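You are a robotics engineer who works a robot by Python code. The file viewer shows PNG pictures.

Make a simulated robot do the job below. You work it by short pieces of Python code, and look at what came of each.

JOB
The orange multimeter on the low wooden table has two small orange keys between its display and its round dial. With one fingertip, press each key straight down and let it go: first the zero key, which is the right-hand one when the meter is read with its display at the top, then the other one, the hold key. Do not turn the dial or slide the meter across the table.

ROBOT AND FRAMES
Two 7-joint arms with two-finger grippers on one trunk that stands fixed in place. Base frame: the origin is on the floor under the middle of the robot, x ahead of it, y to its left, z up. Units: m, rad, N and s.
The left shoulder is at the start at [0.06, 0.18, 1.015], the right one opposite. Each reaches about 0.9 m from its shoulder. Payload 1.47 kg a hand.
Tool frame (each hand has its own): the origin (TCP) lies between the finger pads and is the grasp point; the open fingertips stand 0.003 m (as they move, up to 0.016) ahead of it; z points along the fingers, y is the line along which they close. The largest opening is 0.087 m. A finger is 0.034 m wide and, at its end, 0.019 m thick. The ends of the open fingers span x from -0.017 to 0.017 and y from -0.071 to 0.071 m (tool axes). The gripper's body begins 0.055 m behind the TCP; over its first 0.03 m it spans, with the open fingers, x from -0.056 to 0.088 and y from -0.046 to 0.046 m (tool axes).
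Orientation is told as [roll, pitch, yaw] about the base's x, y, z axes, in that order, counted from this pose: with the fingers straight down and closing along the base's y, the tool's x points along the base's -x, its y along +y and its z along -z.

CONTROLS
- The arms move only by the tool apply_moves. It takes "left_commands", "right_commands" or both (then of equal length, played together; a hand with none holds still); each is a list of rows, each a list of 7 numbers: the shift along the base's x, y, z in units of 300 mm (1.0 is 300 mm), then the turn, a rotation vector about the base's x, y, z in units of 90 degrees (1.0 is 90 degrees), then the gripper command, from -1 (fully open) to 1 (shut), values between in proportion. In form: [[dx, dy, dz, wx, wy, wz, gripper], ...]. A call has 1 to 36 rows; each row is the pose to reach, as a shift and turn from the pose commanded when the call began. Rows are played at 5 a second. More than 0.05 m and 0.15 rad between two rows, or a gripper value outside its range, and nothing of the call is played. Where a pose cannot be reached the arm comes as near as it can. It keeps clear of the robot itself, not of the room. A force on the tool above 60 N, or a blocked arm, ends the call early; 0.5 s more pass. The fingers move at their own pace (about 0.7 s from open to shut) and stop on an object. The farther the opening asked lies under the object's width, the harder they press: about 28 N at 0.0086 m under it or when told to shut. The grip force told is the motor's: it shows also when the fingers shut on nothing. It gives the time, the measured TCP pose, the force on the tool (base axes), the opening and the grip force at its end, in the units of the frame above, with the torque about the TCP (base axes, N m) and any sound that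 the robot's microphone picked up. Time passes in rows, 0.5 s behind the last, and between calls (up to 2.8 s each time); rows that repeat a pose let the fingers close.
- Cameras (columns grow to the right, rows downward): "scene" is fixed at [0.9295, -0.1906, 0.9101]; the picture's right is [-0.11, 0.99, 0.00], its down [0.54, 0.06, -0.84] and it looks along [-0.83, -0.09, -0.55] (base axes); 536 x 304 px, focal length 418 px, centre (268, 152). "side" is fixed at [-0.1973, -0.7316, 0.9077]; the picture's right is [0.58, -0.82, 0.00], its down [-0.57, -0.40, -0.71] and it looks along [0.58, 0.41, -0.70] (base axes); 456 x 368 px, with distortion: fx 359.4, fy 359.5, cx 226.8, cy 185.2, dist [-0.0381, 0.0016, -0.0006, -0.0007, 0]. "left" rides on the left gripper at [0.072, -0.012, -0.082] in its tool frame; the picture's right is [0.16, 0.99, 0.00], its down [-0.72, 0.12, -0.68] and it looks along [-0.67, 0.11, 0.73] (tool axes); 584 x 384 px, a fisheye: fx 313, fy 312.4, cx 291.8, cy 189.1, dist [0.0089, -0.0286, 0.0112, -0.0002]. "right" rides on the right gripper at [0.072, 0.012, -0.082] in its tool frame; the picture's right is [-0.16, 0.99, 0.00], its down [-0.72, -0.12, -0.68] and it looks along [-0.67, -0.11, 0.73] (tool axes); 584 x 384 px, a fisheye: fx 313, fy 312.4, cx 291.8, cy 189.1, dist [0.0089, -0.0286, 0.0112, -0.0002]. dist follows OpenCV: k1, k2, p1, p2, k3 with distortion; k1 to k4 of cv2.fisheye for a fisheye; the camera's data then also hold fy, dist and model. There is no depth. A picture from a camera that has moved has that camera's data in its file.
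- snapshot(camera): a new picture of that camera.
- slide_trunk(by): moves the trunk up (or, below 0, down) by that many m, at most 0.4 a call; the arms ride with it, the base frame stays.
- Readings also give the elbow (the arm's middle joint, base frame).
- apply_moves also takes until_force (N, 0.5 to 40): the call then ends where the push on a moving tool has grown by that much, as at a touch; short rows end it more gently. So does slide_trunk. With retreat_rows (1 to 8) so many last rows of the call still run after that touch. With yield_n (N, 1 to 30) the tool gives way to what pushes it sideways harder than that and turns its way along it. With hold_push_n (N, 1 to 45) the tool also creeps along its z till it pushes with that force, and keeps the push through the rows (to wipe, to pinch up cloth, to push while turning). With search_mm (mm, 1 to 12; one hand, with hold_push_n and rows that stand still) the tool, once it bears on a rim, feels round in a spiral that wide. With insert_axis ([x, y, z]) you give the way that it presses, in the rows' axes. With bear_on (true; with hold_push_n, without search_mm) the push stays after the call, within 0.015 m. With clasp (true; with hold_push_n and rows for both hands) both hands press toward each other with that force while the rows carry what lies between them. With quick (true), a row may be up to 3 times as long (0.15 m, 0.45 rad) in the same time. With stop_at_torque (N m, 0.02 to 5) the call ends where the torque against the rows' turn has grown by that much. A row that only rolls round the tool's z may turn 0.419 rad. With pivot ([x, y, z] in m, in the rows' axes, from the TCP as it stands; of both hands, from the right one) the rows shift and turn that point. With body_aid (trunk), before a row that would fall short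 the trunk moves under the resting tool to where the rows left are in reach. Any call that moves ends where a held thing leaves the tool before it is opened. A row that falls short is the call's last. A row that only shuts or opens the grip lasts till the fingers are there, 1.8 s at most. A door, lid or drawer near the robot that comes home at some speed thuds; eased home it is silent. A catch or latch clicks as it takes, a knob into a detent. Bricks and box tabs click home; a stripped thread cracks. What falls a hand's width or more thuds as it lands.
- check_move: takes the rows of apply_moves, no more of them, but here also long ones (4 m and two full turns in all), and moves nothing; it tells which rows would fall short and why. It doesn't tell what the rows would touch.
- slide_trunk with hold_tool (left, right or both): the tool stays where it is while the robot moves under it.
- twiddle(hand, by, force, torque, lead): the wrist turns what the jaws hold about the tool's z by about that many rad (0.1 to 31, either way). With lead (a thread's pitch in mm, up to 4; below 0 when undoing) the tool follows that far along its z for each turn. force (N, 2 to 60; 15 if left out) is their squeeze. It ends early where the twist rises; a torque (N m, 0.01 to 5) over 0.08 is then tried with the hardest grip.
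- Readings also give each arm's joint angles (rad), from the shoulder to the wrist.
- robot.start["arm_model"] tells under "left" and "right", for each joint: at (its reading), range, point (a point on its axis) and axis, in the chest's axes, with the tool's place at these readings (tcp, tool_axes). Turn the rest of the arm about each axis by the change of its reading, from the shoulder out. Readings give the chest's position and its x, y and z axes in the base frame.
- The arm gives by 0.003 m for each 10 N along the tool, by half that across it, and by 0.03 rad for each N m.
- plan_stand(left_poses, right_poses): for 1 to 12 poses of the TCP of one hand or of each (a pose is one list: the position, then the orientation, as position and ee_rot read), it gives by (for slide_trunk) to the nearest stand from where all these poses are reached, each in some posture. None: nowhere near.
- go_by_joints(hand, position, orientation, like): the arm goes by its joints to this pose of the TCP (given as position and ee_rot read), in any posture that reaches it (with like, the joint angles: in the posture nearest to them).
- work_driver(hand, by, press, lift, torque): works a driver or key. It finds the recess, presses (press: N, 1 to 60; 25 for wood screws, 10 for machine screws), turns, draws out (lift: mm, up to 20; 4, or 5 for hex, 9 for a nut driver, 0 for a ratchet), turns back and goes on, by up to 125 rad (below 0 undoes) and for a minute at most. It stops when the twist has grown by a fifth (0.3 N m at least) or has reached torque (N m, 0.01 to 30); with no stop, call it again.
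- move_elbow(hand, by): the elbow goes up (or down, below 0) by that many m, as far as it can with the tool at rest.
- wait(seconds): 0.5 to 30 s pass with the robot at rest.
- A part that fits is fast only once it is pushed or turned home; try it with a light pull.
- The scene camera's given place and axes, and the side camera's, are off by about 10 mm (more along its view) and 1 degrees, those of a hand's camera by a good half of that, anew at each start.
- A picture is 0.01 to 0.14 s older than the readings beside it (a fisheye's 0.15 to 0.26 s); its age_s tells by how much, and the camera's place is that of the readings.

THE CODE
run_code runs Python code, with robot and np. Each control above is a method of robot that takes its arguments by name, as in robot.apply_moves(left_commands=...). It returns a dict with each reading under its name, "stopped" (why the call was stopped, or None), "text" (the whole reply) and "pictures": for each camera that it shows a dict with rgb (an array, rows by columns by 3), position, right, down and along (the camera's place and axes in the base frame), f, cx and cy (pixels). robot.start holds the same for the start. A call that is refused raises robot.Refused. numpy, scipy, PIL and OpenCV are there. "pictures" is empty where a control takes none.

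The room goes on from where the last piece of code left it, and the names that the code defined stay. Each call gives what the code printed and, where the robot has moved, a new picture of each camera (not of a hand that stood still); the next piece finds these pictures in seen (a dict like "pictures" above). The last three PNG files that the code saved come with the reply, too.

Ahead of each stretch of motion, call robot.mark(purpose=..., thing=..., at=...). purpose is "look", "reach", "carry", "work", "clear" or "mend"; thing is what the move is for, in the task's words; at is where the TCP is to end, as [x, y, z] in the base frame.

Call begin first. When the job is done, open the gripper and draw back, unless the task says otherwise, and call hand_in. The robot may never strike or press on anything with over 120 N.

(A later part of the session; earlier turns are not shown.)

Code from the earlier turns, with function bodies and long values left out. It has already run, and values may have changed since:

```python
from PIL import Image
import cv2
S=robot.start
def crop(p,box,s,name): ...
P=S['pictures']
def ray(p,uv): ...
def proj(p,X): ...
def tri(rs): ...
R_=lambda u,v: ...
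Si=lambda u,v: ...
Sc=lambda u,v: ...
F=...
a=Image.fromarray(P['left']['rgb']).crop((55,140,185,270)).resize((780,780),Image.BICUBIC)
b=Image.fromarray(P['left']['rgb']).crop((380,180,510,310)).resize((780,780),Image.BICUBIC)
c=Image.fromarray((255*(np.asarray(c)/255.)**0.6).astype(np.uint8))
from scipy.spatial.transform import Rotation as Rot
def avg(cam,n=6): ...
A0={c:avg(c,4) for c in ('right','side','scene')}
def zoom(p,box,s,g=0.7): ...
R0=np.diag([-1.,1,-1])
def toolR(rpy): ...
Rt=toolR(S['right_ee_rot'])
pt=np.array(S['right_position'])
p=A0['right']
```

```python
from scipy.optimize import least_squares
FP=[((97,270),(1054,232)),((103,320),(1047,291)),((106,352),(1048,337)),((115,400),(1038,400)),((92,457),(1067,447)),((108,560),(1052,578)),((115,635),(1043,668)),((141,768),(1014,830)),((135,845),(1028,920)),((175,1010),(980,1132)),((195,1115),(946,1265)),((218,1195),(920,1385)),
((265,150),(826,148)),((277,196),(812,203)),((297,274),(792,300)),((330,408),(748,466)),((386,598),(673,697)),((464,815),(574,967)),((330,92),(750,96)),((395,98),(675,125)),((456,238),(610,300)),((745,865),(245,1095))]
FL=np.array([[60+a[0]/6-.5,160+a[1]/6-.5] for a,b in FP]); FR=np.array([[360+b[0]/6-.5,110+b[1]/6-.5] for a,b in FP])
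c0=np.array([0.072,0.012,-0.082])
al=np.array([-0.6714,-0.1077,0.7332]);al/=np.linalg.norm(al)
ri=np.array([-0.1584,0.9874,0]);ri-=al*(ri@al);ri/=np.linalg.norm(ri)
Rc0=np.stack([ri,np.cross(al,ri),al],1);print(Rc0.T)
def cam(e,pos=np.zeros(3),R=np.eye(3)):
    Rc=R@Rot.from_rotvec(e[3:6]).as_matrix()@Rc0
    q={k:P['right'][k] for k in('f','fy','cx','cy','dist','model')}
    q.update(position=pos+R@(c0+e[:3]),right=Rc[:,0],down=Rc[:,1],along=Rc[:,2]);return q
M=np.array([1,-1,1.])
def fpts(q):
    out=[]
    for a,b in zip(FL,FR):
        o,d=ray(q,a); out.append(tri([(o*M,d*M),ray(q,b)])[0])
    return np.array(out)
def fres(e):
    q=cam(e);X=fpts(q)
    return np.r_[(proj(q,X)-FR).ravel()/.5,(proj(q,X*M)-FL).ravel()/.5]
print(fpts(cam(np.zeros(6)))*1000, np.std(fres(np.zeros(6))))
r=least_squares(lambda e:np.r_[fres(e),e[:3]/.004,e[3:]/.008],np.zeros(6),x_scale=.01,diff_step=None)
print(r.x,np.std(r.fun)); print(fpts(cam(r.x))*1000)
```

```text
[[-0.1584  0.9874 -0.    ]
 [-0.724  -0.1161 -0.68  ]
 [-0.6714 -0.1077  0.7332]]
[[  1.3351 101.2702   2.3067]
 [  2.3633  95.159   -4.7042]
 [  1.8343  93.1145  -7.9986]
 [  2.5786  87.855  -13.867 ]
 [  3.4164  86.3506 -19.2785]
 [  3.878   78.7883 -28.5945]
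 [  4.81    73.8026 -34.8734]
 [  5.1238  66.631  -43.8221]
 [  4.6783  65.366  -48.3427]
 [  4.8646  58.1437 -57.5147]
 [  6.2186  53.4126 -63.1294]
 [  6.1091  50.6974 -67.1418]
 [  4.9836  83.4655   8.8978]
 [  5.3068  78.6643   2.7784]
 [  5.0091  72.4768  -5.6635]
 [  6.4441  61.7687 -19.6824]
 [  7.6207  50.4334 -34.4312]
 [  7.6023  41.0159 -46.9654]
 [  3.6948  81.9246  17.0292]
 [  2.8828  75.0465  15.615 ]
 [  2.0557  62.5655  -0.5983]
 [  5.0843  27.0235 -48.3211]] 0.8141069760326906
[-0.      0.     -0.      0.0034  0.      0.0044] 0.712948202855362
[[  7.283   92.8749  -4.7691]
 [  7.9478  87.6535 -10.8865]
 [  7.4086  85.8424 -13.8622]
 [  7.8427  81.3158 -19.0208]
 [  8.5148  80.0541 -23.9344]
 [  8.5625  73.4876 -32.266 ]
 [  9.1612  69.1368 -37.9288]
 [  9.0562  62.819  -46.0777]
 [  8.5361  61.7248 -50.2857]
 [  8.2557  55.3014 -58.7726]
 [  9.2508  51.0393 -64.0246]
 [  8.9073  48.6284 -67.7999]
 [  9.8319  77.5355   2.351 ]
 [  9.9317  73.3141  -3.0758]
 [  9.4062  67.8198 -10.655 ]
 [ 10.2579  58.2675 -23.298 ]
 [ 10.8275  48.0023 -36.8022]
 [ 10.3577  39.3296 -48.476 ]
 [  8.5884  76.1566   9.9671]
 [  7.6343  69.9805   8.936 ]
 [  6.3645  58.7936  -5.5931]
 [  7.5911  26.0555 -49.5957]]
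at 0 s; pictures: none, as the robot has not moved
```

```python
def fres2(e):
    q=cam(e);X=fpts(q)
    return np.r_[fres(e),(X[:18,0]-X[:18,0].mean())/.0007,(X[:18,0].mean()-.017)/.001,(X[0,1]-.071)/.002,(X[19,2]-.0005)/.002]
def prior(e,sp=.005,sa=.010,sr=.009):
    c=Rc0.T@e[:3]; return np.r_[c/np.array([sp,sp,sa]),e[3:6]/sr]
r=least_squares(lambda x:np.r_[fres2(x/1000),prior(x/1000)],np.ones(6)*.1,diff_step=None)
e0=r.x/1000;print(e0,np.std(r.fun)); print(fpts(cam(e0))*1000)
pt0=np.array([0.0688,-0.582,0.511])
q=cam(e0,pt0,Rt)
for k,(a,b,c) in F.items():
    ra,rb,rc=ray(q,a),ray(P['side'],b),ray(P['scene'],c)
    X,e=tri([ra,rb,rc]); print(k,X,np.array(e),tri([ra,rc])[0])
# box top corner, plug top
print('box',tri([ray(q,(705/2,230/2)),ray(P['scene'],Sc(615,355))]),tri([ray(q,(767/2,196/2)),ray(P['scene'],Sc(760,325))]))
print('plug',tri([ray(q,R_(355,925)),ray(P['scene'],Sc(160,385))]))
def press_R(az,a=25,b=15):
    a,b,az=np.radians([a,b,az])
    g=np.array([np.sin(a),np.cos(a)*np.sin(b),np.cos(a)*np.cos(b)])
    h=np.array([1.,0,0])-g*g[0];h/=np.linalg.norm(h)
    T=np.stack([h,np.cross(g,h),g],1)
    H=np.array([np.cos(az),np.sin(az),0]);G=np.array([0,0,-1.])
    return np.stack([H,np.cross(G,H),G],1)@T.T
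C=np.array([0.015,0.054,0.002])
Z=np.array([0.162,-0.584,0.228]);Hk=np.array([0.128,-0.614,0.227])
def row(p0,Ra,p1,Rb,g=-1): return list(np.r_[(p1-p0)/.3,Rot.from_matrix(Rb@Ra.T).as_rotvec()/(np.pi/2),g])
for az in (90,100,110):
    Rp=press_R(az)
    rows=[row(pt0,Rt,k+np.array([0,0,h])-Rp@C,Rp) for k,h in((Z,.04),(Z,-.012),(Z,.02),(Hk,.02),(Hk,0),(Hk,-.012))]
    print(az,Rot.from_matrix(Rp@R0).as_euler('xyz'),Z-Rp@C,robot.check_move(right_commands=rows)['text'])
```

```text
[-0.0063 -0.0025  0.012   0.0049 -0.0035  0.0064] 0.7626345733253177
[[ 16.0877  70.9084 -11.1906]
 [ 16.5218  67.0452 -15.7593]
 [ 16.0978  65.6869 -18.0148]
 [ 16.3623  62.3269 -21.8803]
 [ 16.8587  61.4001 -25.6155]
 [ 16.7943  56.5077 -31.9071]
 [ 17.1824  53.2589 -36.1976]
 [ 16.9936  48.5222 -42.3994]
 [ 16.5705  47.7091 -45.6336]
 [ 16.2268  42.8745 -52.1372]
 [ 16.9153  39.6491 -56.1773]
 [ 16.5796  37.8369 -59.0917]
 [ 17.7627  59.5086  -5.4105]
 [ 17.7878  56.3471  -9.4908]
 [ 17.3214  52.2149 -15.2216]
 [ 17.8486  45.015  -24.7969]
 [ 18.1452  37.2267 -35.0928]
 [ 17.6602  30.5988 -44.0616]
 [ 16.7761  58.4633   0.4469]
 [ 15.9798  53.7947  -0.2529]
 [ 14.876   45.3457 -11.229 ]
 [ 15.3916  20.3198 -44.8795]]
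zero [ 0.1603 -0.5862  0.2277] [0.0061 0.0056 0.0009] [ 0.164  -0.5862  0.2306]
hold [ 0.127  -0.615   0.2265] [0.0062 0.0057 0.0007] [ 0.1308 -0.6151  0.2295]
dial [ 0.1655 -0.6264  0.2282] [0.0062 0.0054 0.0013] [ 0.1692 -0.626   0.2313]
dTL [ 0.0949 -0.5851  0.2221] [0.0058 0.0053 0.0008] [ 0.0988 -0.585   0.2254]
dTR [ 0.1364 -0.5496  0.2259] [0.0061 0.0061 0.0001] [ 0.1406 -0.5498  0.2292]
dBR [ 0.1551 -0.572   0.226 ] [0.0059 0.0055 0.0006] [ 0.159  -0.5719  0.2292]
dBL [ 0.1137 -0.607   0.2226] [0.0064 0.0054 0.0015] [ 0.1176 -0.6067  0.2261]
box (array([ 0.2044, -0.5277,  0.2379]), [0.0026074224254934823, 0.0026074224254936]) (array([ 0.1856, -0.4878,  0.237 ]), [0.0017563334704179144, 0.001756333470418])
plug (array([ 0.2386, -0.6543,  0.246 ]), [0.004090507334610923, 0.004090507334611118])
90 [-0.2618 -0.4363 -1.5708] [ 0.1104 -0.5909  0.2488] right hand would fall short: row 2, 6 (row 2: joint 2 at its end (1 is at the shoulder); short by 0.003 m and 0.0 rad; no clear posture reaches the last pose from here; with body_aid the robot looks for a place from which the rows are in reach)
100 [-0.2618 -0.4363 -1.3963] [ 0.1123 -0.5997  0.2488] right hand would fall short: row 6 (row 6: joint 2 at its end (1 is at the shoulder); short by 0.012 m and 0.0 rad; no clear posture reaches the last pose from here; with body_aid the robot looks for a place from which the rows are in reach)
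110 [-0.2618 -0.4363 -1.2217] [ 0.1158 -0.6081  0.2488] right hand would fall short: row 2, 6 (row 2: joint 2 at its end (1 is at the shoulder); short by 0.003 m and 0.0 rad; no clear posture reaches the last pose from here; with body_aid the robot looks for a place from which the rows are in reach)
at 0 s; pictures: scene, side
```

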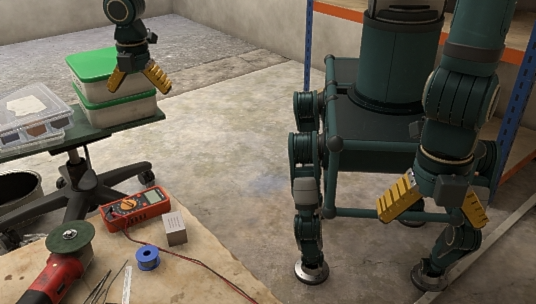

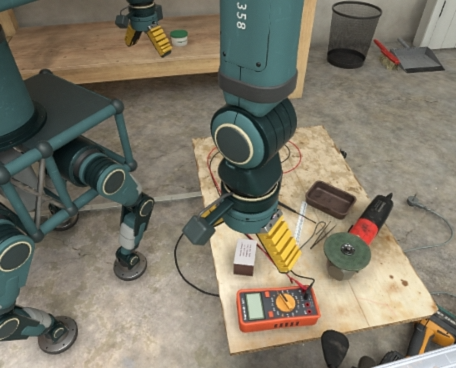

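```python
def rpy(R): return Rot.from_matrix(R@R0).as_euler('xyz')
for az,a,b in((100,25,15),(100,28,15),(100,28,12),(95,28,12)):
    Rp=press_R(az,a,b)
    for h in (-0.004,-0.012):
        poses=[list(np.r_[k+np.array([0,0,h])-Rp@C,rpy(Rp)]) for k in (Z,Hk)]
        print(az,a,b,h,robot.plan_stand(right_poses=poses)['text'])
    for h in (0.002,-0.002,-0.006,-0.012):
        rows=[row(pt0,Rt,k+np.array([0,0,hh])-Rp@C,Rp) for k,hh in((Z,.04),(Hk,.03),(Hk,h))]
        print('  ',h,robot.check_move(right_commands=rows)['text'][:140])
```

```text
100 25 15 -0.004 by: None
100 25 15 -0.012 by: None
   0.002 every row is in reach
   -0.002 right hand would fall short: row 3 (row 3: joint 2 at its end (1 is at the shoulder); short by 0.004 m and 0.0 rad; no clear posture reaches
   -0.006 right hand would fall short: row 3 (row 3: joint 2 at its end (1 is at the shoulder); short by 0.008 m and 0.0 rad; no clear posture reaches
   -0.012 right hand would fall short: row 3 (row 3: joint 2 at its end (1 is at the shoulder); short by 0.012 m and 0.0 rad; no clear posture reaches
100 28 15 -0.004 by: None
100 28 15 -0.012 by: None
   0.002 every row is in reach
   -0.002 every row is in reach
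   -0.006 right hand would fall short: row 3 (row 3: joint 2 at its end (1 is at the shoulder); short by 0.008 m and 0.0 rad; no clear posture reaches
   -0.012 right hand would fall short: row 3 (row 3: joint 2 at its end (1 is at the shoulder); short by 0.012 m and 0.0 rad; no clear posture reaches
100 28 12 -0.004 by: None
100 28 12 -0.012 by: None
   0.002 every row is in reach
   -0.002 right hand would fall short: row 3 (row 3: joint 2 at its end (1 is at the shoulder); short by 0.004 m and 0.0 rad; no clear posture reaches
   -0.006 right hand would fall short: row 3 (row 3: joint 2 at its end (1 is at the shoulder); short by 0.008 m and 0.0 rad; no clear posture reaches
   -0.012 right hand would fall short: row 3 (row 3: joint 2 at its end (1 is at the shoulder); short by 0.012 m and 0.0 rad; no clear posture reaches
95 28 12 -0.004 by: None
95 28 12 -0.012 by: None
   0.002 every row is in reach
   -0.002 every row is in reach
   -0.006 right hand would fall short: row 3 (row 3: joint 2 at its end (1 is at the shoulder); short by 0.008 m and 0.0 rad; no clear posture reaches
   -0.012 right hand would fall short: row 3 (row 3: joint 2 at its end (1 is at the shoulder); short by 0.012 m and 0.0 rad; no clear posture reaches
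at 0 s; pictures: scene, side
```

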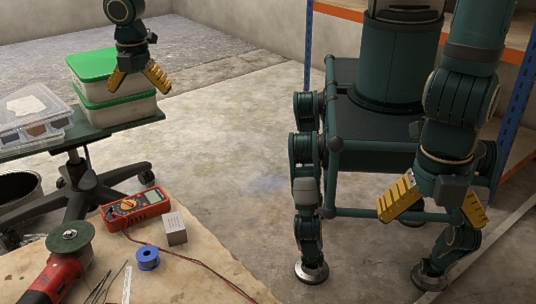

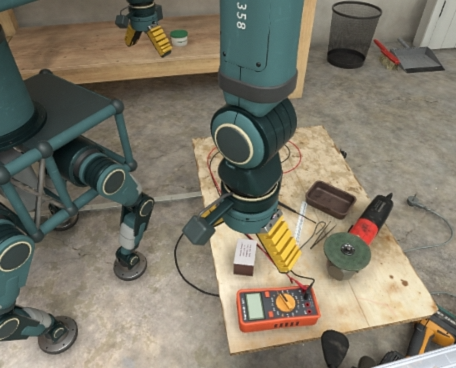

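```python
AM=S['arm_model']['right']; q0=np.array(AM['at']); rng=np.array(AM['range'])
def fk(q,chest=np.array([0.03,0,1.015])):
    R=np.eye(3);t=np.zeros(3)
    for i in range(7):
        ax=np.array(AM['axis'][i]);ax/=np.linalg.norm(ax);pp=np.array(AM['point'][i])
        Ri=Rot.from_rotvec(ax*(q[i]-q0[i])).as_matrix()
        t=t+R@(pp-Ri@pp);R=R@Ri
    return chest+t+R@np.array(AM['tcp']),R@np.array(AM['tool_axes']).T
def lowest(xy,Rp,Cc,m=0.0):
    from scipy.optimize import minimize
    def con(q):
        p,R=fk(q);return np.r_[(p+R@Cc)[:2]-xy,Rot.from_matrix(R@Rp.T).as_rotvec()]
    r=minimize(lambda q:(lambda p,R:(p+R@Cc)[2])(*fk(q)),np.array([1.4,1.9,0,.6,0,.1,-2.5]),bounds=[(a+m,b-m) for a,b in rng],constraints={'type':'eq','fun':con},method='SLSQP')
    return r.fun,r.x
Rp=press_R(100)
for xy in ([0.128,-0.614],[0.128,-0.52],[0.128,-0.70]):
    print(xy,[round(lowest(np.array(xy),Rp,C,m)[0],4) for m in (0,.02,.05,.1)],lowest(np.array(xy),Rp,C)[1])
    z=lowest(np.array(xy),Rp,C)[0]
    for h in (0.003,0,-.003,-.006,-.01,-.02):
        rows=[row(pt0,Rt,np.r_[xy,z+hh]-Rp@C,Rp) for hh in (.04,h)]
        print('   ',h,robot.check_move(right_commands=rows)['text'][:120])
```

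```text
[0.128, -0.614] [np.float64(0.2285), np.float64(0.23), np.float64(0.2328), np.float64(0.2389)] [ 1.4727  2.0595 -0.0006  0.3798  1.192  -0.2764 -1.2698]
    0.003 every row is in reach
    0 every row is in reach
    -0.003 every row is in reach
    -0.006 right hand would fall short: row 2 (row 2: joint 2 at its end (1 is at the shoulder); short by 0.006 m and 0.0 rad; no c
    -0.01 right hand would fall short: row 2 (row 2: joint 2 at its end (1 is at the shoulder); short by 0.01 m and 0.0 rad; no cl
    -0.02 right hand would fall short: row 2 (row 2: joint 2 at its end (1 is at the shoulder); short by 0.019 m and 0.0 rad; no c
[0.128, -0.52] [np.float64(0.198), np.float64(0.2014), np.float64(0.2069), np.float64(0.2173)] [ 1.4566  2.0595 -0.0003  0.6723  0.6209 -0.4726 -0.647 ]
    0.003 every row is in reach
    0 every row is in reach
    -0.003 right hand would fall short: row 2 (row 2: joint 2 at its end (1 is at the shoulder); short by 0.004 m and 0.0 rad; no c
    -0.006 right hand would fall short: row 2 (row 2: joint 2 at its end (1 is at the shoulder); short by 0.007 m and 0.0 rad; no c
    -0.01 right hand would fall short: row 2 (row 2: joint 2 at its end (1 is at the shoulder); short by 0.01 m and 0.0 rad; no cl
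    -0.02 right hand would fall short: row 2 (row 2: joint 2 at its end (1 is at the shoulder); short by 0.02 m and 0.0 rad; no cl
[0.128, -0.7] [np.float64(0.2872), np.float64(0.2872), np.float64(0.2872), np.float64(0.2877)] [ 1.4889  1.9913  0.0532  0.2139  1.9704 -0.2853 -2.1407]
    0.003 every row is in reach
    0 every row is in reach
    -0.003 every row is in reach
    -0.006 right hand would fall short: row 2 (row 2: the arm is stretched; short by 0.007 m and 0.0 rad; no clear posture reaches 
    -0.01 right hand would fall short: row 2 (row 2: the arm is stretched; short by 0.01 m and 0.0 rad; no clear posture reaches t
    -0.02 right hand would fall short: row 2 (row 2: the arm is stretched; short by 0.019 m and 0.0 rad; no clear posture reaches
at 0 s; pictures: scene, side
```

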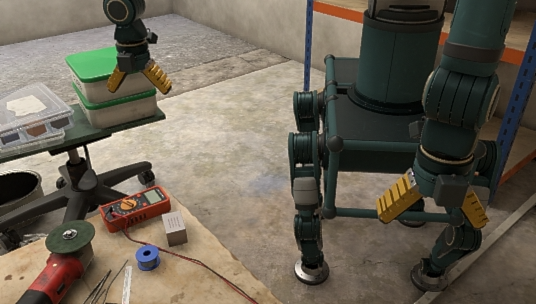

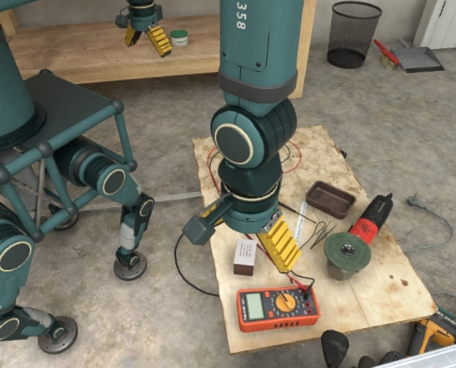

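```python
Rp=press_R(100,27,14)
print(lowest(Hk[:2],Rp,C),lowest(Z[:2],Rp,C))
tip1=Z+np.array([-0.025,0.03,0.07]); p1=tip1-Rp@C
print(p1,proj(cam(e0,p1,Rp),[Z,Hk,[0.168,-0.626,0.228],[0.097,-0.585,0.225],[0.138,-0.549,0.226]]))
robot.mark(purpose='reach',thing='zero key of the multimeter',at=[float(v) for v in Z+[0,0,.015]-Rp@C])
r=robot.slide_trunk(by=-0.014); print(r['text'])
pc=pt0+np.array([0,0,-0.014]); Rcmd=R0.copy()
def ease(n): 
    t=np.arange(1,n+1)/n; return (1-np.cos(np.pi*t))/2
full=np.array(row(pc,Rcmd,p1,Rp))
rows=[list(np.r_[full[:6]*s,-1]) for s in ease(18)]
print(robot.check_move(right_commands=rows)['text'])
r=robot.apply_moves(right_commands=rows); print(r['text'])
pc=p1.copy();Rcmd=Rp.copy(); r1=r
```

```text
(np.float64(0.22804603883908553), array([ 1.4817,  2.0595,  0.0049,  0.4003,  0.9724, -0.2802, -1.0559])) (np.float64(0.21858209165484987), array([ 1.4114,  2.0595, -0.0005,  0.4834,  0.9025, -0.3616, -0.9177]))
[ 0.087  -0.5695  0.3182] [[470.4925  46.4787]
 [396.6439  70.3102]
 [454.9993  94.1401]
 [344.9319  24.1723]
 [443.9784 -20.2456]]
t: 0.9
left_position: [0.4642, -0.009, 0.4931]
left_ee_rot: [0.0, 0.0, -0.001]
left_wrist_force: [0.0, -0.1, 1.2]
left_ft_torque: [0.0, -0.03, 0.01]
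left_gripper_width: 0.0866
left_gripper_force: 0.0
left_joint angles: [-0.445, 1.585, -0.305, 1.574, -0.098, 0.131, 0.524]
left_elbow: [0.3944, 0.0278, 1.0137]
right_position: [0.0666, -0.5822, 0.4964]
right_ee_rot: [0.001, 0.0, -0.001]
right_wrist_force: [0.8, -0.2, 0.7]
right_ft_torque: [-0.06, -0.01, 0.03]
right_gripper_width: 0.0869
right_gripper_force: 0.2
right_joint angles: [1.548, 1.054, -0.009, 1.738, 0.037, -0.002, -1.587]
right_elbow: [0.0668, -0.5458, 1.0255]
trunk travel left (down, up): [0.0, 0.23]
chest position: [0.0305, 0.0, 1.0022]
chest axes: [[1.0, 0.0, 0.0], [0.0, 1.0, 0.0001], [0.0, -0.0001, 1.0]]
every row is in reach
t: 5.0
left_position: [0.4641, -0.0088, 0.4928]
left_ee_rot: [0.0, 0.0, -0.001]
left_wrist_force: [0.6, -1.2, 1.1]
left_ft_torque: [0.01, -0.01, 0.03]
left_gripper_width: 0.0866
left_gripper_force: 0.1
left_joint angles: [-0.447, 1.583, -0.305, 1.578, -0.096, 0.131, 0.524]
left_elbow: [0.3961, 0.0294, 1.0149]
right_position: [0.087, -0.5703, 0.3178]
right_ee_rot: [-0.243, -0.473, -1.397]
right_wrist_force: [0.7, -0.6, -0.5]
right_ft_torque: [-0.01, -0.02, 0.01]
right_gripper_width: 0.0869
right_gripper_force: 0.2
right_joint angles: [1.792, 1.714, 0.459, 1.319, 0.318, -0.829, -0.915]
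right_elbow: [-0.0004, -0.4821, 0.7982]
right joints allow a turn about the tool's z of: [4.538, -4.363]
trunk travel left (down, up): [0.0, 0.23]
chest position: [0.0296, 0.0005, 1.0013]
chest axes: [[1.0, 0.0, 0.0], [0.0, 1.0, 0.0], [0.0, 0.0, 1.0]]
at 5 s; pictures: scene, right, left, side
```

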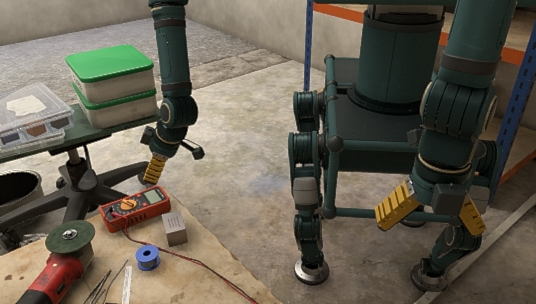

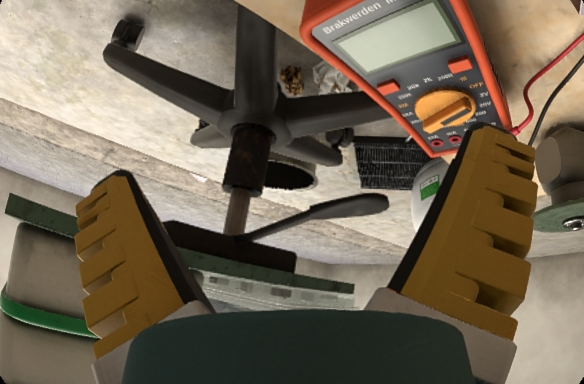

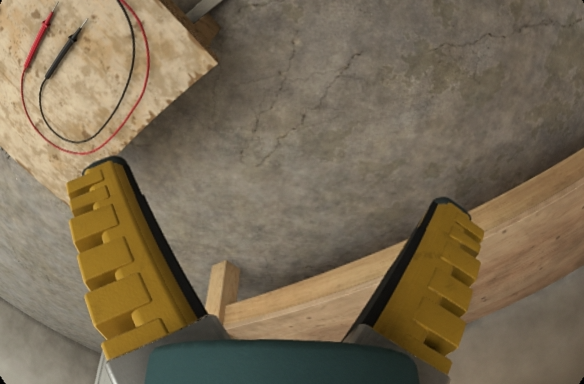

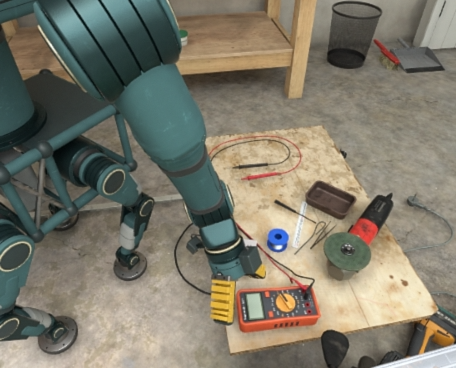

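```python
A1={c:avg(c,4) for c in ('right','side','scene')}
print({a:b for a,b in A1['right'].items() if a!='rgb'})
zoom(A1['right'],(300,0,520,170),6,.9).save('a.png')
zoom(A1['scene'],(95,130,210,240),10).save('b.png')
zoom(A1['side'],(190,240,330,345),9,1).save('c.png')
```

```text
{'position': array([ 0.1006, -0.4669,  0.3532]), 'right': array([ 0.987 , -0.0793, -0.1398]), 'down': array([ 0.1081, -0.3171,  0.9422]), 'along': array([-0.1191, -0.9451, -0.3043]), 'f': 313.0, 'cx': 291.8, 'cy': 189.1, 'fy': 312.4, 'dist': array([ 0.0089, -0.0286,  0.0112, -0.0002]), 'model': 'fisheye', 'age_s': 0.219}
at 5 s; pictures: a.png, b.png, c.png
```

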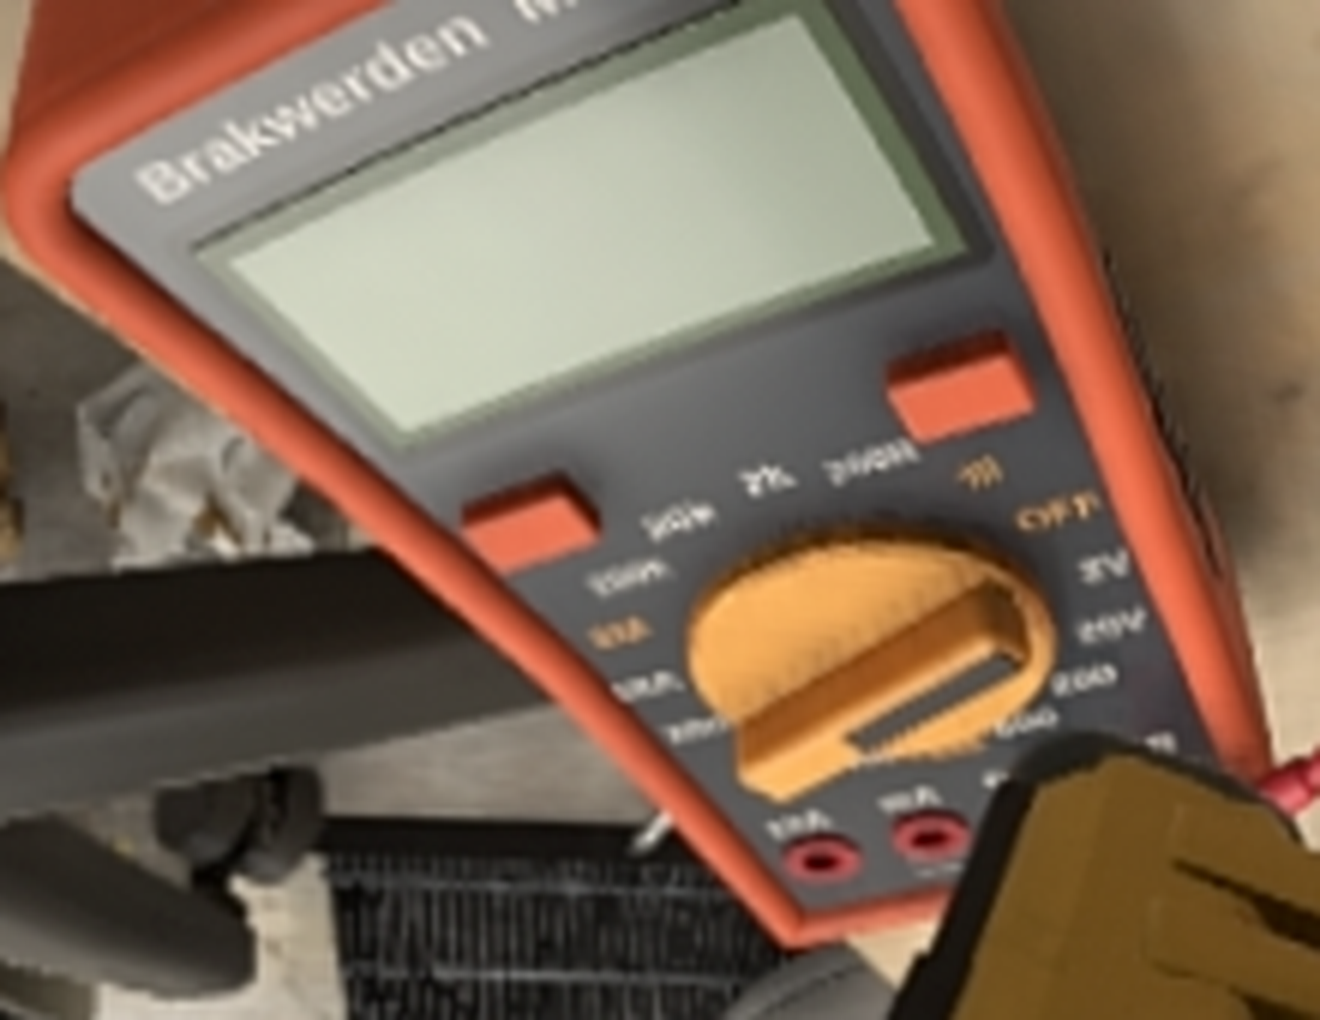

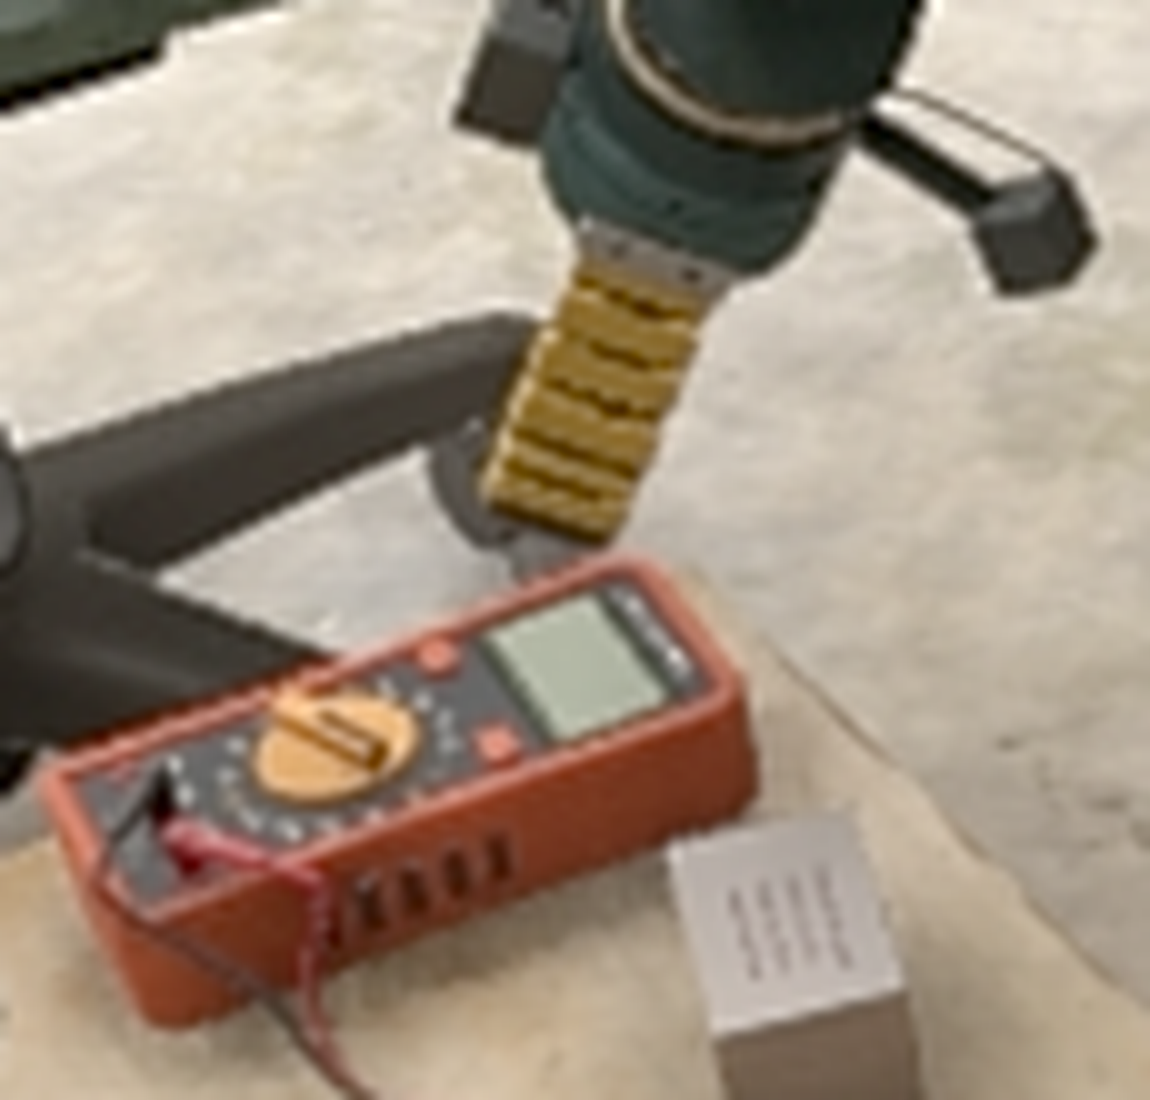

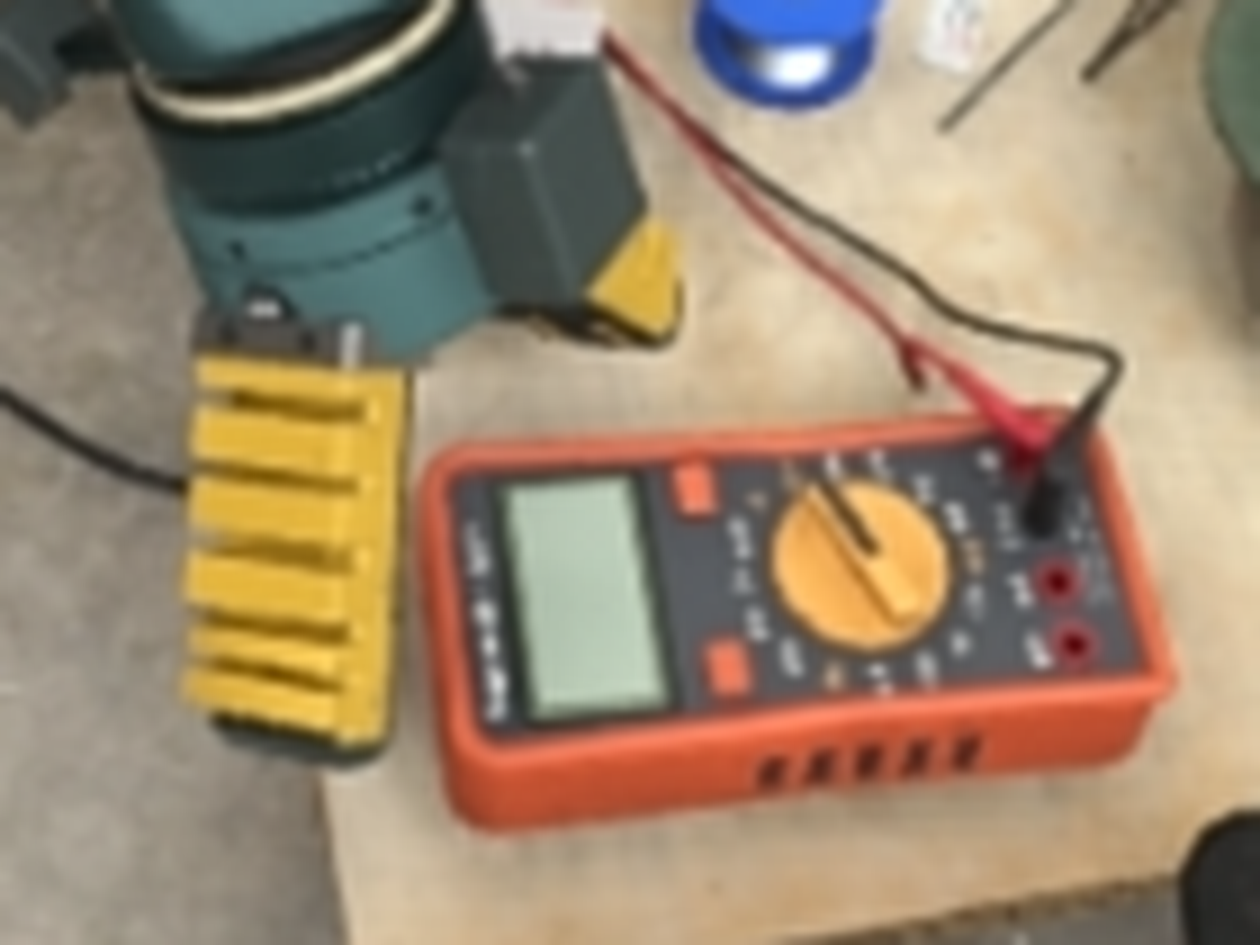

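```python
def cv_(o,s): return lambda u,v:(o[0]+u/s-.5,o[1]+v/s-.5)
R1=cv_((300,0),6);Si1=cv_((190,240),9);Sc1=cv_((95,130),10);x2=cv_((0,0),2);x3=cv_((0,0),3);Si0=cv_((240,200),10)
OB={'r0':{'zero':R_(614,545),'hold':R_(441,416),'s1':R_(211,675),'s2':R_(267,711),'dio':R_(557,578),'off':R_(551,621),'2k':R_(508,493),'20k':R_(462,474),'200k':R_(408,468),'2M':R_(359,485),'TL':R_(568,230),'TR':R_(782,408),'BR':R_(682,506),'BL':R_(470,340),
 'spool':x2(708,349),'nut':x2(505,437),'b1':x2(705,231),'b2':x2(767,196),'b3':x2(808,274),'b4':x2(753,302)},
'r1':{'zero':R1(962,396),'hold':R1(530,534),'s1':R1(820,860),'s2':R1(929,838),'dio':R1(980,473),'off':R1(1058,510),'2k':R1(766,478),'20k':R1(680,520),'200k':R1(630,577),'2M':R1(620,632),'TL':R1(230,263),'TR':R1(797,13),'BR':R1(934,241),'BL':R1(399,431)},
'side':{'zero':Si1(693,484),'hold':Si1(729,665),'s1':Si1(1073,644),'s2':Si1(1057,581),'dio':Si1(756,499),'off':Si1(791,474),'2k':Si1(742,583),'20k':Si1(757,622),'200k':Si1(792,657),'2M':Si1(835,677),'TL':Si1(537,714),'TR':Si1(505,486),'BR':Si1(632,477),'BL':Si1(667,706),
 'spool':(277.5,236.5),'nut':x3(1043,746),'b1':x3(762,796),'b2':x3(702,790),'b3':x3(714,716),'b4':x3(771,722)},
'scene':{'zero':Sc1(496,741),'hold':Sc1(436,653),'TL':Sc1(590,596),'TR':Sc1(668,697),'BR':Sc1(558,738),'BL':Sc1(490,635),'spool':x3(441,759),'nut':x3(210,702),'b1':Sc1(668,845),'b2':Sc1(853,810),'b3':Sc1(903,988),'b4':Sc1(715,1033)}}
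POSE={'r0':(pt0,Rt),'r1':((p1+np.array(r1['right_position']))/2,toolR(r1['right_ee_rot']))}
print(fk(np.array(r1['right_joint angles']),np.array([.03,0,1.001]))[0],A1['right']['position']-POSE['r1'][1]@c0,p1)
# (fixed cam, pose, finger point index, sx, sy, pixel)
FO=[('side','r1',0,1,-1,Si1(185,697)),('side','r1',0,-1,-1,Si1(335,730)),('side','r1',11,1,-1,Si1(198,356)),('side','r1',11,-1,-1,Si1(343,368)),
('side','r0',0,1,-1,Si0(495,702)),('side','r0',0,-1,-1,Si0(618,530)),('side','r0',11,1,-1,Si0(280,338)),('side','r0',11,-1,-1,Si0(425,152)),
('scene','r1',0,-1,1,Sc1(483,490)),('scene','r1',0,1,1,Sc1(608,520)),('scene','r1',11,-1,1,Sc1(582,258)),('scene','r1',11,1,1,Sc1(708,292))]
def fixcam(n,e):
    q={k:v for k,v in P[n].items() if k!='rgb'};D=Rot.from_rotvec(e[3:]).as_matrix()
    q['position']=q['position']+e[0]*q['right']+e[1]*q['down']+e[2]*q['along']
    for k in('right','down','along'):q[k]=D@q[k]
    return q
def BA(spec=True):
    names=sorted({k for o in OB.values() for k in o});views=list(POSE)
    def unpack(x):
        x=x/1000;cs={'side':fixcam('side',x[6:12]),'scene':fixcam('scene',x[12:18])};ps={}
        for i,v in enumerate(views):
            d=x[18+6*i:24+6*i];ps[v]=(POSE[v][0]+d[:3],Rot.from_rotvec(d[3:]).as_matrix()@POSE[v][1]);cs[v]=cam(x[:6],*ps[v])
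        return x,cs,ps,dict(zip(names,x[18+6*len(views):].reshape(-1,3)))
    x0=np.zeros(18+6*len(views)+3*len(names))+.01;x0[:6]=e0*1000
    _,cs,_,_=unpack(x0)
    x0[18+6*len(views):]=1000*np.concatenate([tri([ray(cs[v],OB[v][n]) for v in OB if n in OB[v]])[0] for n in names])
    def res(x,show=False):
        x,cs,ps,X=unpack(x);out=[(fres2 if spec else fres)(x[:6]),prior(x[:6])]
        s=np.array([.01,.01,.02,.017,.017,.017]);out+=[x[6:12]/s,x[12:18]/s]
        for i in range(len(views)):out.append(x[18+6*i:24+6*i]/np.array([.0006]*3+[.0015]*3))
        for v,o in OB.items():
            d=proj(cs[v],np.array([X[n] for n in o]))-np.array(list(o.values()));out.append(d.ravel()/.5)
            if show:print(v,'rms',np.sqrt((d**2).mean()),'max',np.abs(d).max())
        Fp=fpts(cam(x[:6]))
        for c,v,i,sx,sy,uv in FO:
            d=proj(cs[c],ps[v][0]+ps[v][1]@(Fp[i]*[sx,sy,1]))[0]-uv;out.append(d/.8)
            if show:print(c,v,i,d)
        zz=np.array([X[n][2] for n in('dio','off','2k','20k','200k','2M')]);out.append((zz-zz.mean())/.0003)
        zz=np.array([X[n][2] for n in('TL','TR','BR','BL')]);out.append((zz-zz.mean())/.0003)
        out.append([(X['zero'][2]-X['hold'][2])/.0003])
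        return np.concatenate(out)
    r=least_squares(res,x0,loss='soft_l1',f_scale=2,max_nfev=25);res(r.x,True)
    return unpack(r.x)
for spec in (False,True):
    x,cs,ps,X=BA(spec);print(x[:30].reshape(-1,6));print({k:X[k] for k in('zero','hold','2k','TL','TR','BR','BL')});print(fpts(cam(x[:6]))[[0,11,18,19]])
```

```text
[ 0.0866 -0.5702  0.3183] [ 0.0868 -0.5699  0.3177] [ 0.087  -0.5695  0.3182]
r0 rms 0.39684282010577954 max 1.4424779146770064
r1 rms 0.2507299842741918 max 0.6283613888556183
side rms 0.2906284010061754 max 0.6936676185235342
scene rms 0.19547906650048535 max 0.5861327998910042
side r1 0 [-0.5882  0.0949]
side r1 0 [-1.1484 -0.5246]
side r1 11 [-0.4868  0.0782]
side r1 11 [0.038 0.574]
side r0 0 [0.2937 0.7355]
side r0 0 [-0.0188 -0.1992]
side r0 11 [ 0.3097 -0.4647]
side r0 11 [-0.1005 -0.0143]
scene r1 0 [ 0.2359 -0.2413]
scene r1 0 [1.3731 1.1699]
scene r1 11 [-0.8746 -0.8689]
scene r1 11 [0.7937 0.6217]
[[-0.0028 -0.0021  0.0046  0.004   0.0039  0.0051]
 [ 0.0025 -0.0046 -0.0094  0.0045 -0.0058 -0.0068]
 [ 0.0037  0.0039 -0.0119 -0.0151  0.0062 -0.0071]
 [ 0.     -0.     -0.0001 -0.0006 -0.0004  0.0001]
 [-0.      0.      0.0001  0.0003  0.0003 -0.0001]]
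{'zero': array([ 0.1597, -0.5875,  0.2372]), 'hold': array([ 0.1256, -0.6167,  0.2372]), '2k': array([ 0.147 , -0.6074,  0.2335]), 'TL': array([ 0.0948, -0.5869,  0.234 ]), 'TR': array([ 0.1355, -0.5521,  0.2343]), 'BR': array([ 0.153 , -0.5732,  0.2339]), 'BL': array([ 0.1117, -0.6082,  0.2337])}
[[ 0.0168  0.0755 -0.0144]
 [ 0.0176  0.0398 -0.0656]
 [ 0.0178  0.0621 -0.0023]
 [ 0.017   0.0571 -0.0031]]
r0 rms 0.4055296799426403 max 1.5128231918817576
r1 rms 0.2520757463075729 max 0.6463040202286359
side rms 0.29027249659221194 max 0.6979590432715099
scene rms 0.1949185046242711 max 0.5935941967047142
side r1 0 [-0.5318  0.0648]
side r1 0 [-0.9698 -0.5299]
side r1 11 [-0.3395  0.3149]
side r1 11 [-0.0714  0.795 ]
side r0 0 [0.1008 0.6366]
side r0 0 [-0.1269 -0.4308]
side r0 11 [ 0.5426 -0.5499]
side r0 11 [-0.1054  0.1775]
scene r1 0 [ 0.1947 -0.2855]
scene r1 0 [1.4254 1.1442]
scene r1 11 [-0.833  -0.6882]
scene r1 11 [0.6048 0.7094]
[[-0.0031 -0.002   0.0068  0.0046  0.0039  0.0061]
 [ 0.0025 -0.003  -0.0056  0.0036 -0.0054 -0.0073]
 [ 0.002   0.0047 -0.0064 -0.0156  0.0057 -0.0074]
 [-0.0001 -0.0002 -0.0002 -0.0009 -0.0001  0.0001]
 [ 0.0001  0.0002  0.0002  0.0003  0.0003 -0.    ]]
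{'zero': array([ 0.1592, -0.5881,  0.2362]), 'hold': array([ 0.1252, -0.6171,  0.2362]), '2k': array([ 0.1465, -0.6079,  0.2326]), 'TL': array([ 0.0946, -0.5874,  0.233 ]), 'TR': array([ 0.1351, -0.5528,  0.2333]), 'BR': array([ 0.1525, -0.5738,  0.2329]), 'BL': array([ 0.1114, -0.6086,  0.2327])}
[[ 0.0169  0.0751 -0.0126]
 [ 0.0172  0.0399 -0.0634]
 [ 0.0177  0.0618 -0.0004]
 [ 0.0169  0.0569 -0.0011]]
at 5 s; pictures: none, as the robot has not moved
```

```python
C=np.array([0.0163,0.0565,0.0025])
Z=np.array([0.1595,-0.5878,0.2367]);Hk=np.array([0.1254,-0.6169,0.2367])
p2=Z+[0,0,.014]-Rp@C
robot.mark(purpose='reach',thing='zero key of the multimeter',at=[float(v) for v in p2])
d=p2-pc
mid=np.array([d[0],d[1],d[2]*.55])
rows=[list(np.r_[(2*s*(1-s)*mid+s*s*d)/.3,0,0,0,-1]) for s in ease(8)]
r=robot.apply_moves(right_commands=rows); print(r['text']);r2=r;pc=p2.copy()
A2={c:avg(c,4) for c in ('right','side','scene')}
print(p2,A2['right']['position']-toolR(r2['right_ee_rot'])@c0,fk(np.array(r2['right_joint angles']),np.array([.03,0,1.001]))[0])
zoom(A2['right'],(270,20,530,230),5,.9).save('a.png')
zoom(A2['scene'],(95,130,210,240),10).save('b.png')
zoom(A2['side'],(190,240,330,345),9,1).save('c.png')
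```

```text
t: 6.8
left_position: [0.4642, -0.0089, 0.4928]
left_ee_rot: [0.0, 0.0, -0.001]
left_wrist_force: [0.0, -0.5, -1.1]
left_ft_torque: [0.06, 0.01, 0.02]
left_gripper_width: 0.0866
left_gripper_force: 0.0
left_joint angles: [-0.447, 1.583, -0.305, 1.576, -0.096, 0.131, 0.524]
left_elbow: [0.3961, 0.0294, 1.0149]
right_position: [0.1068, -0.605, 0.2723]
right_ee_rot: [-0.244, -0.469, -1.395]
right_wrist_force: [-0.5, -0.4, -1.4]
right_ft_torque: [0.01, 0.0, 0.0]
right_gripper_width: 0.0869
right_gripper_force: 0.1
right_joint angles: [1.676, 1.861, 0.473, 0.939, 0.442, -0.646, -1.033]
right_elbow: [0.0383, -0.4509, 0.7568]
right joints allow a turn about the tool's z of: [4.538, -4.014]
trunk travel left (down, up): [0.0, 0.23]
chest position: [0.0296, 0.0005, 1.0017]
chest axes: [[1.0, 0.0, 0.0], [0.0, 1.0, 0.0], [0.0, 0.0, 1.0]]
[ 0.1074 -0.6043  0.2724] [ 0.1053 -0.6044  0.2725] [ 0.1069 -0.6047  0.2724]
at 7 s; pictures: scene, right, side, a.png, b.png, c.png
```

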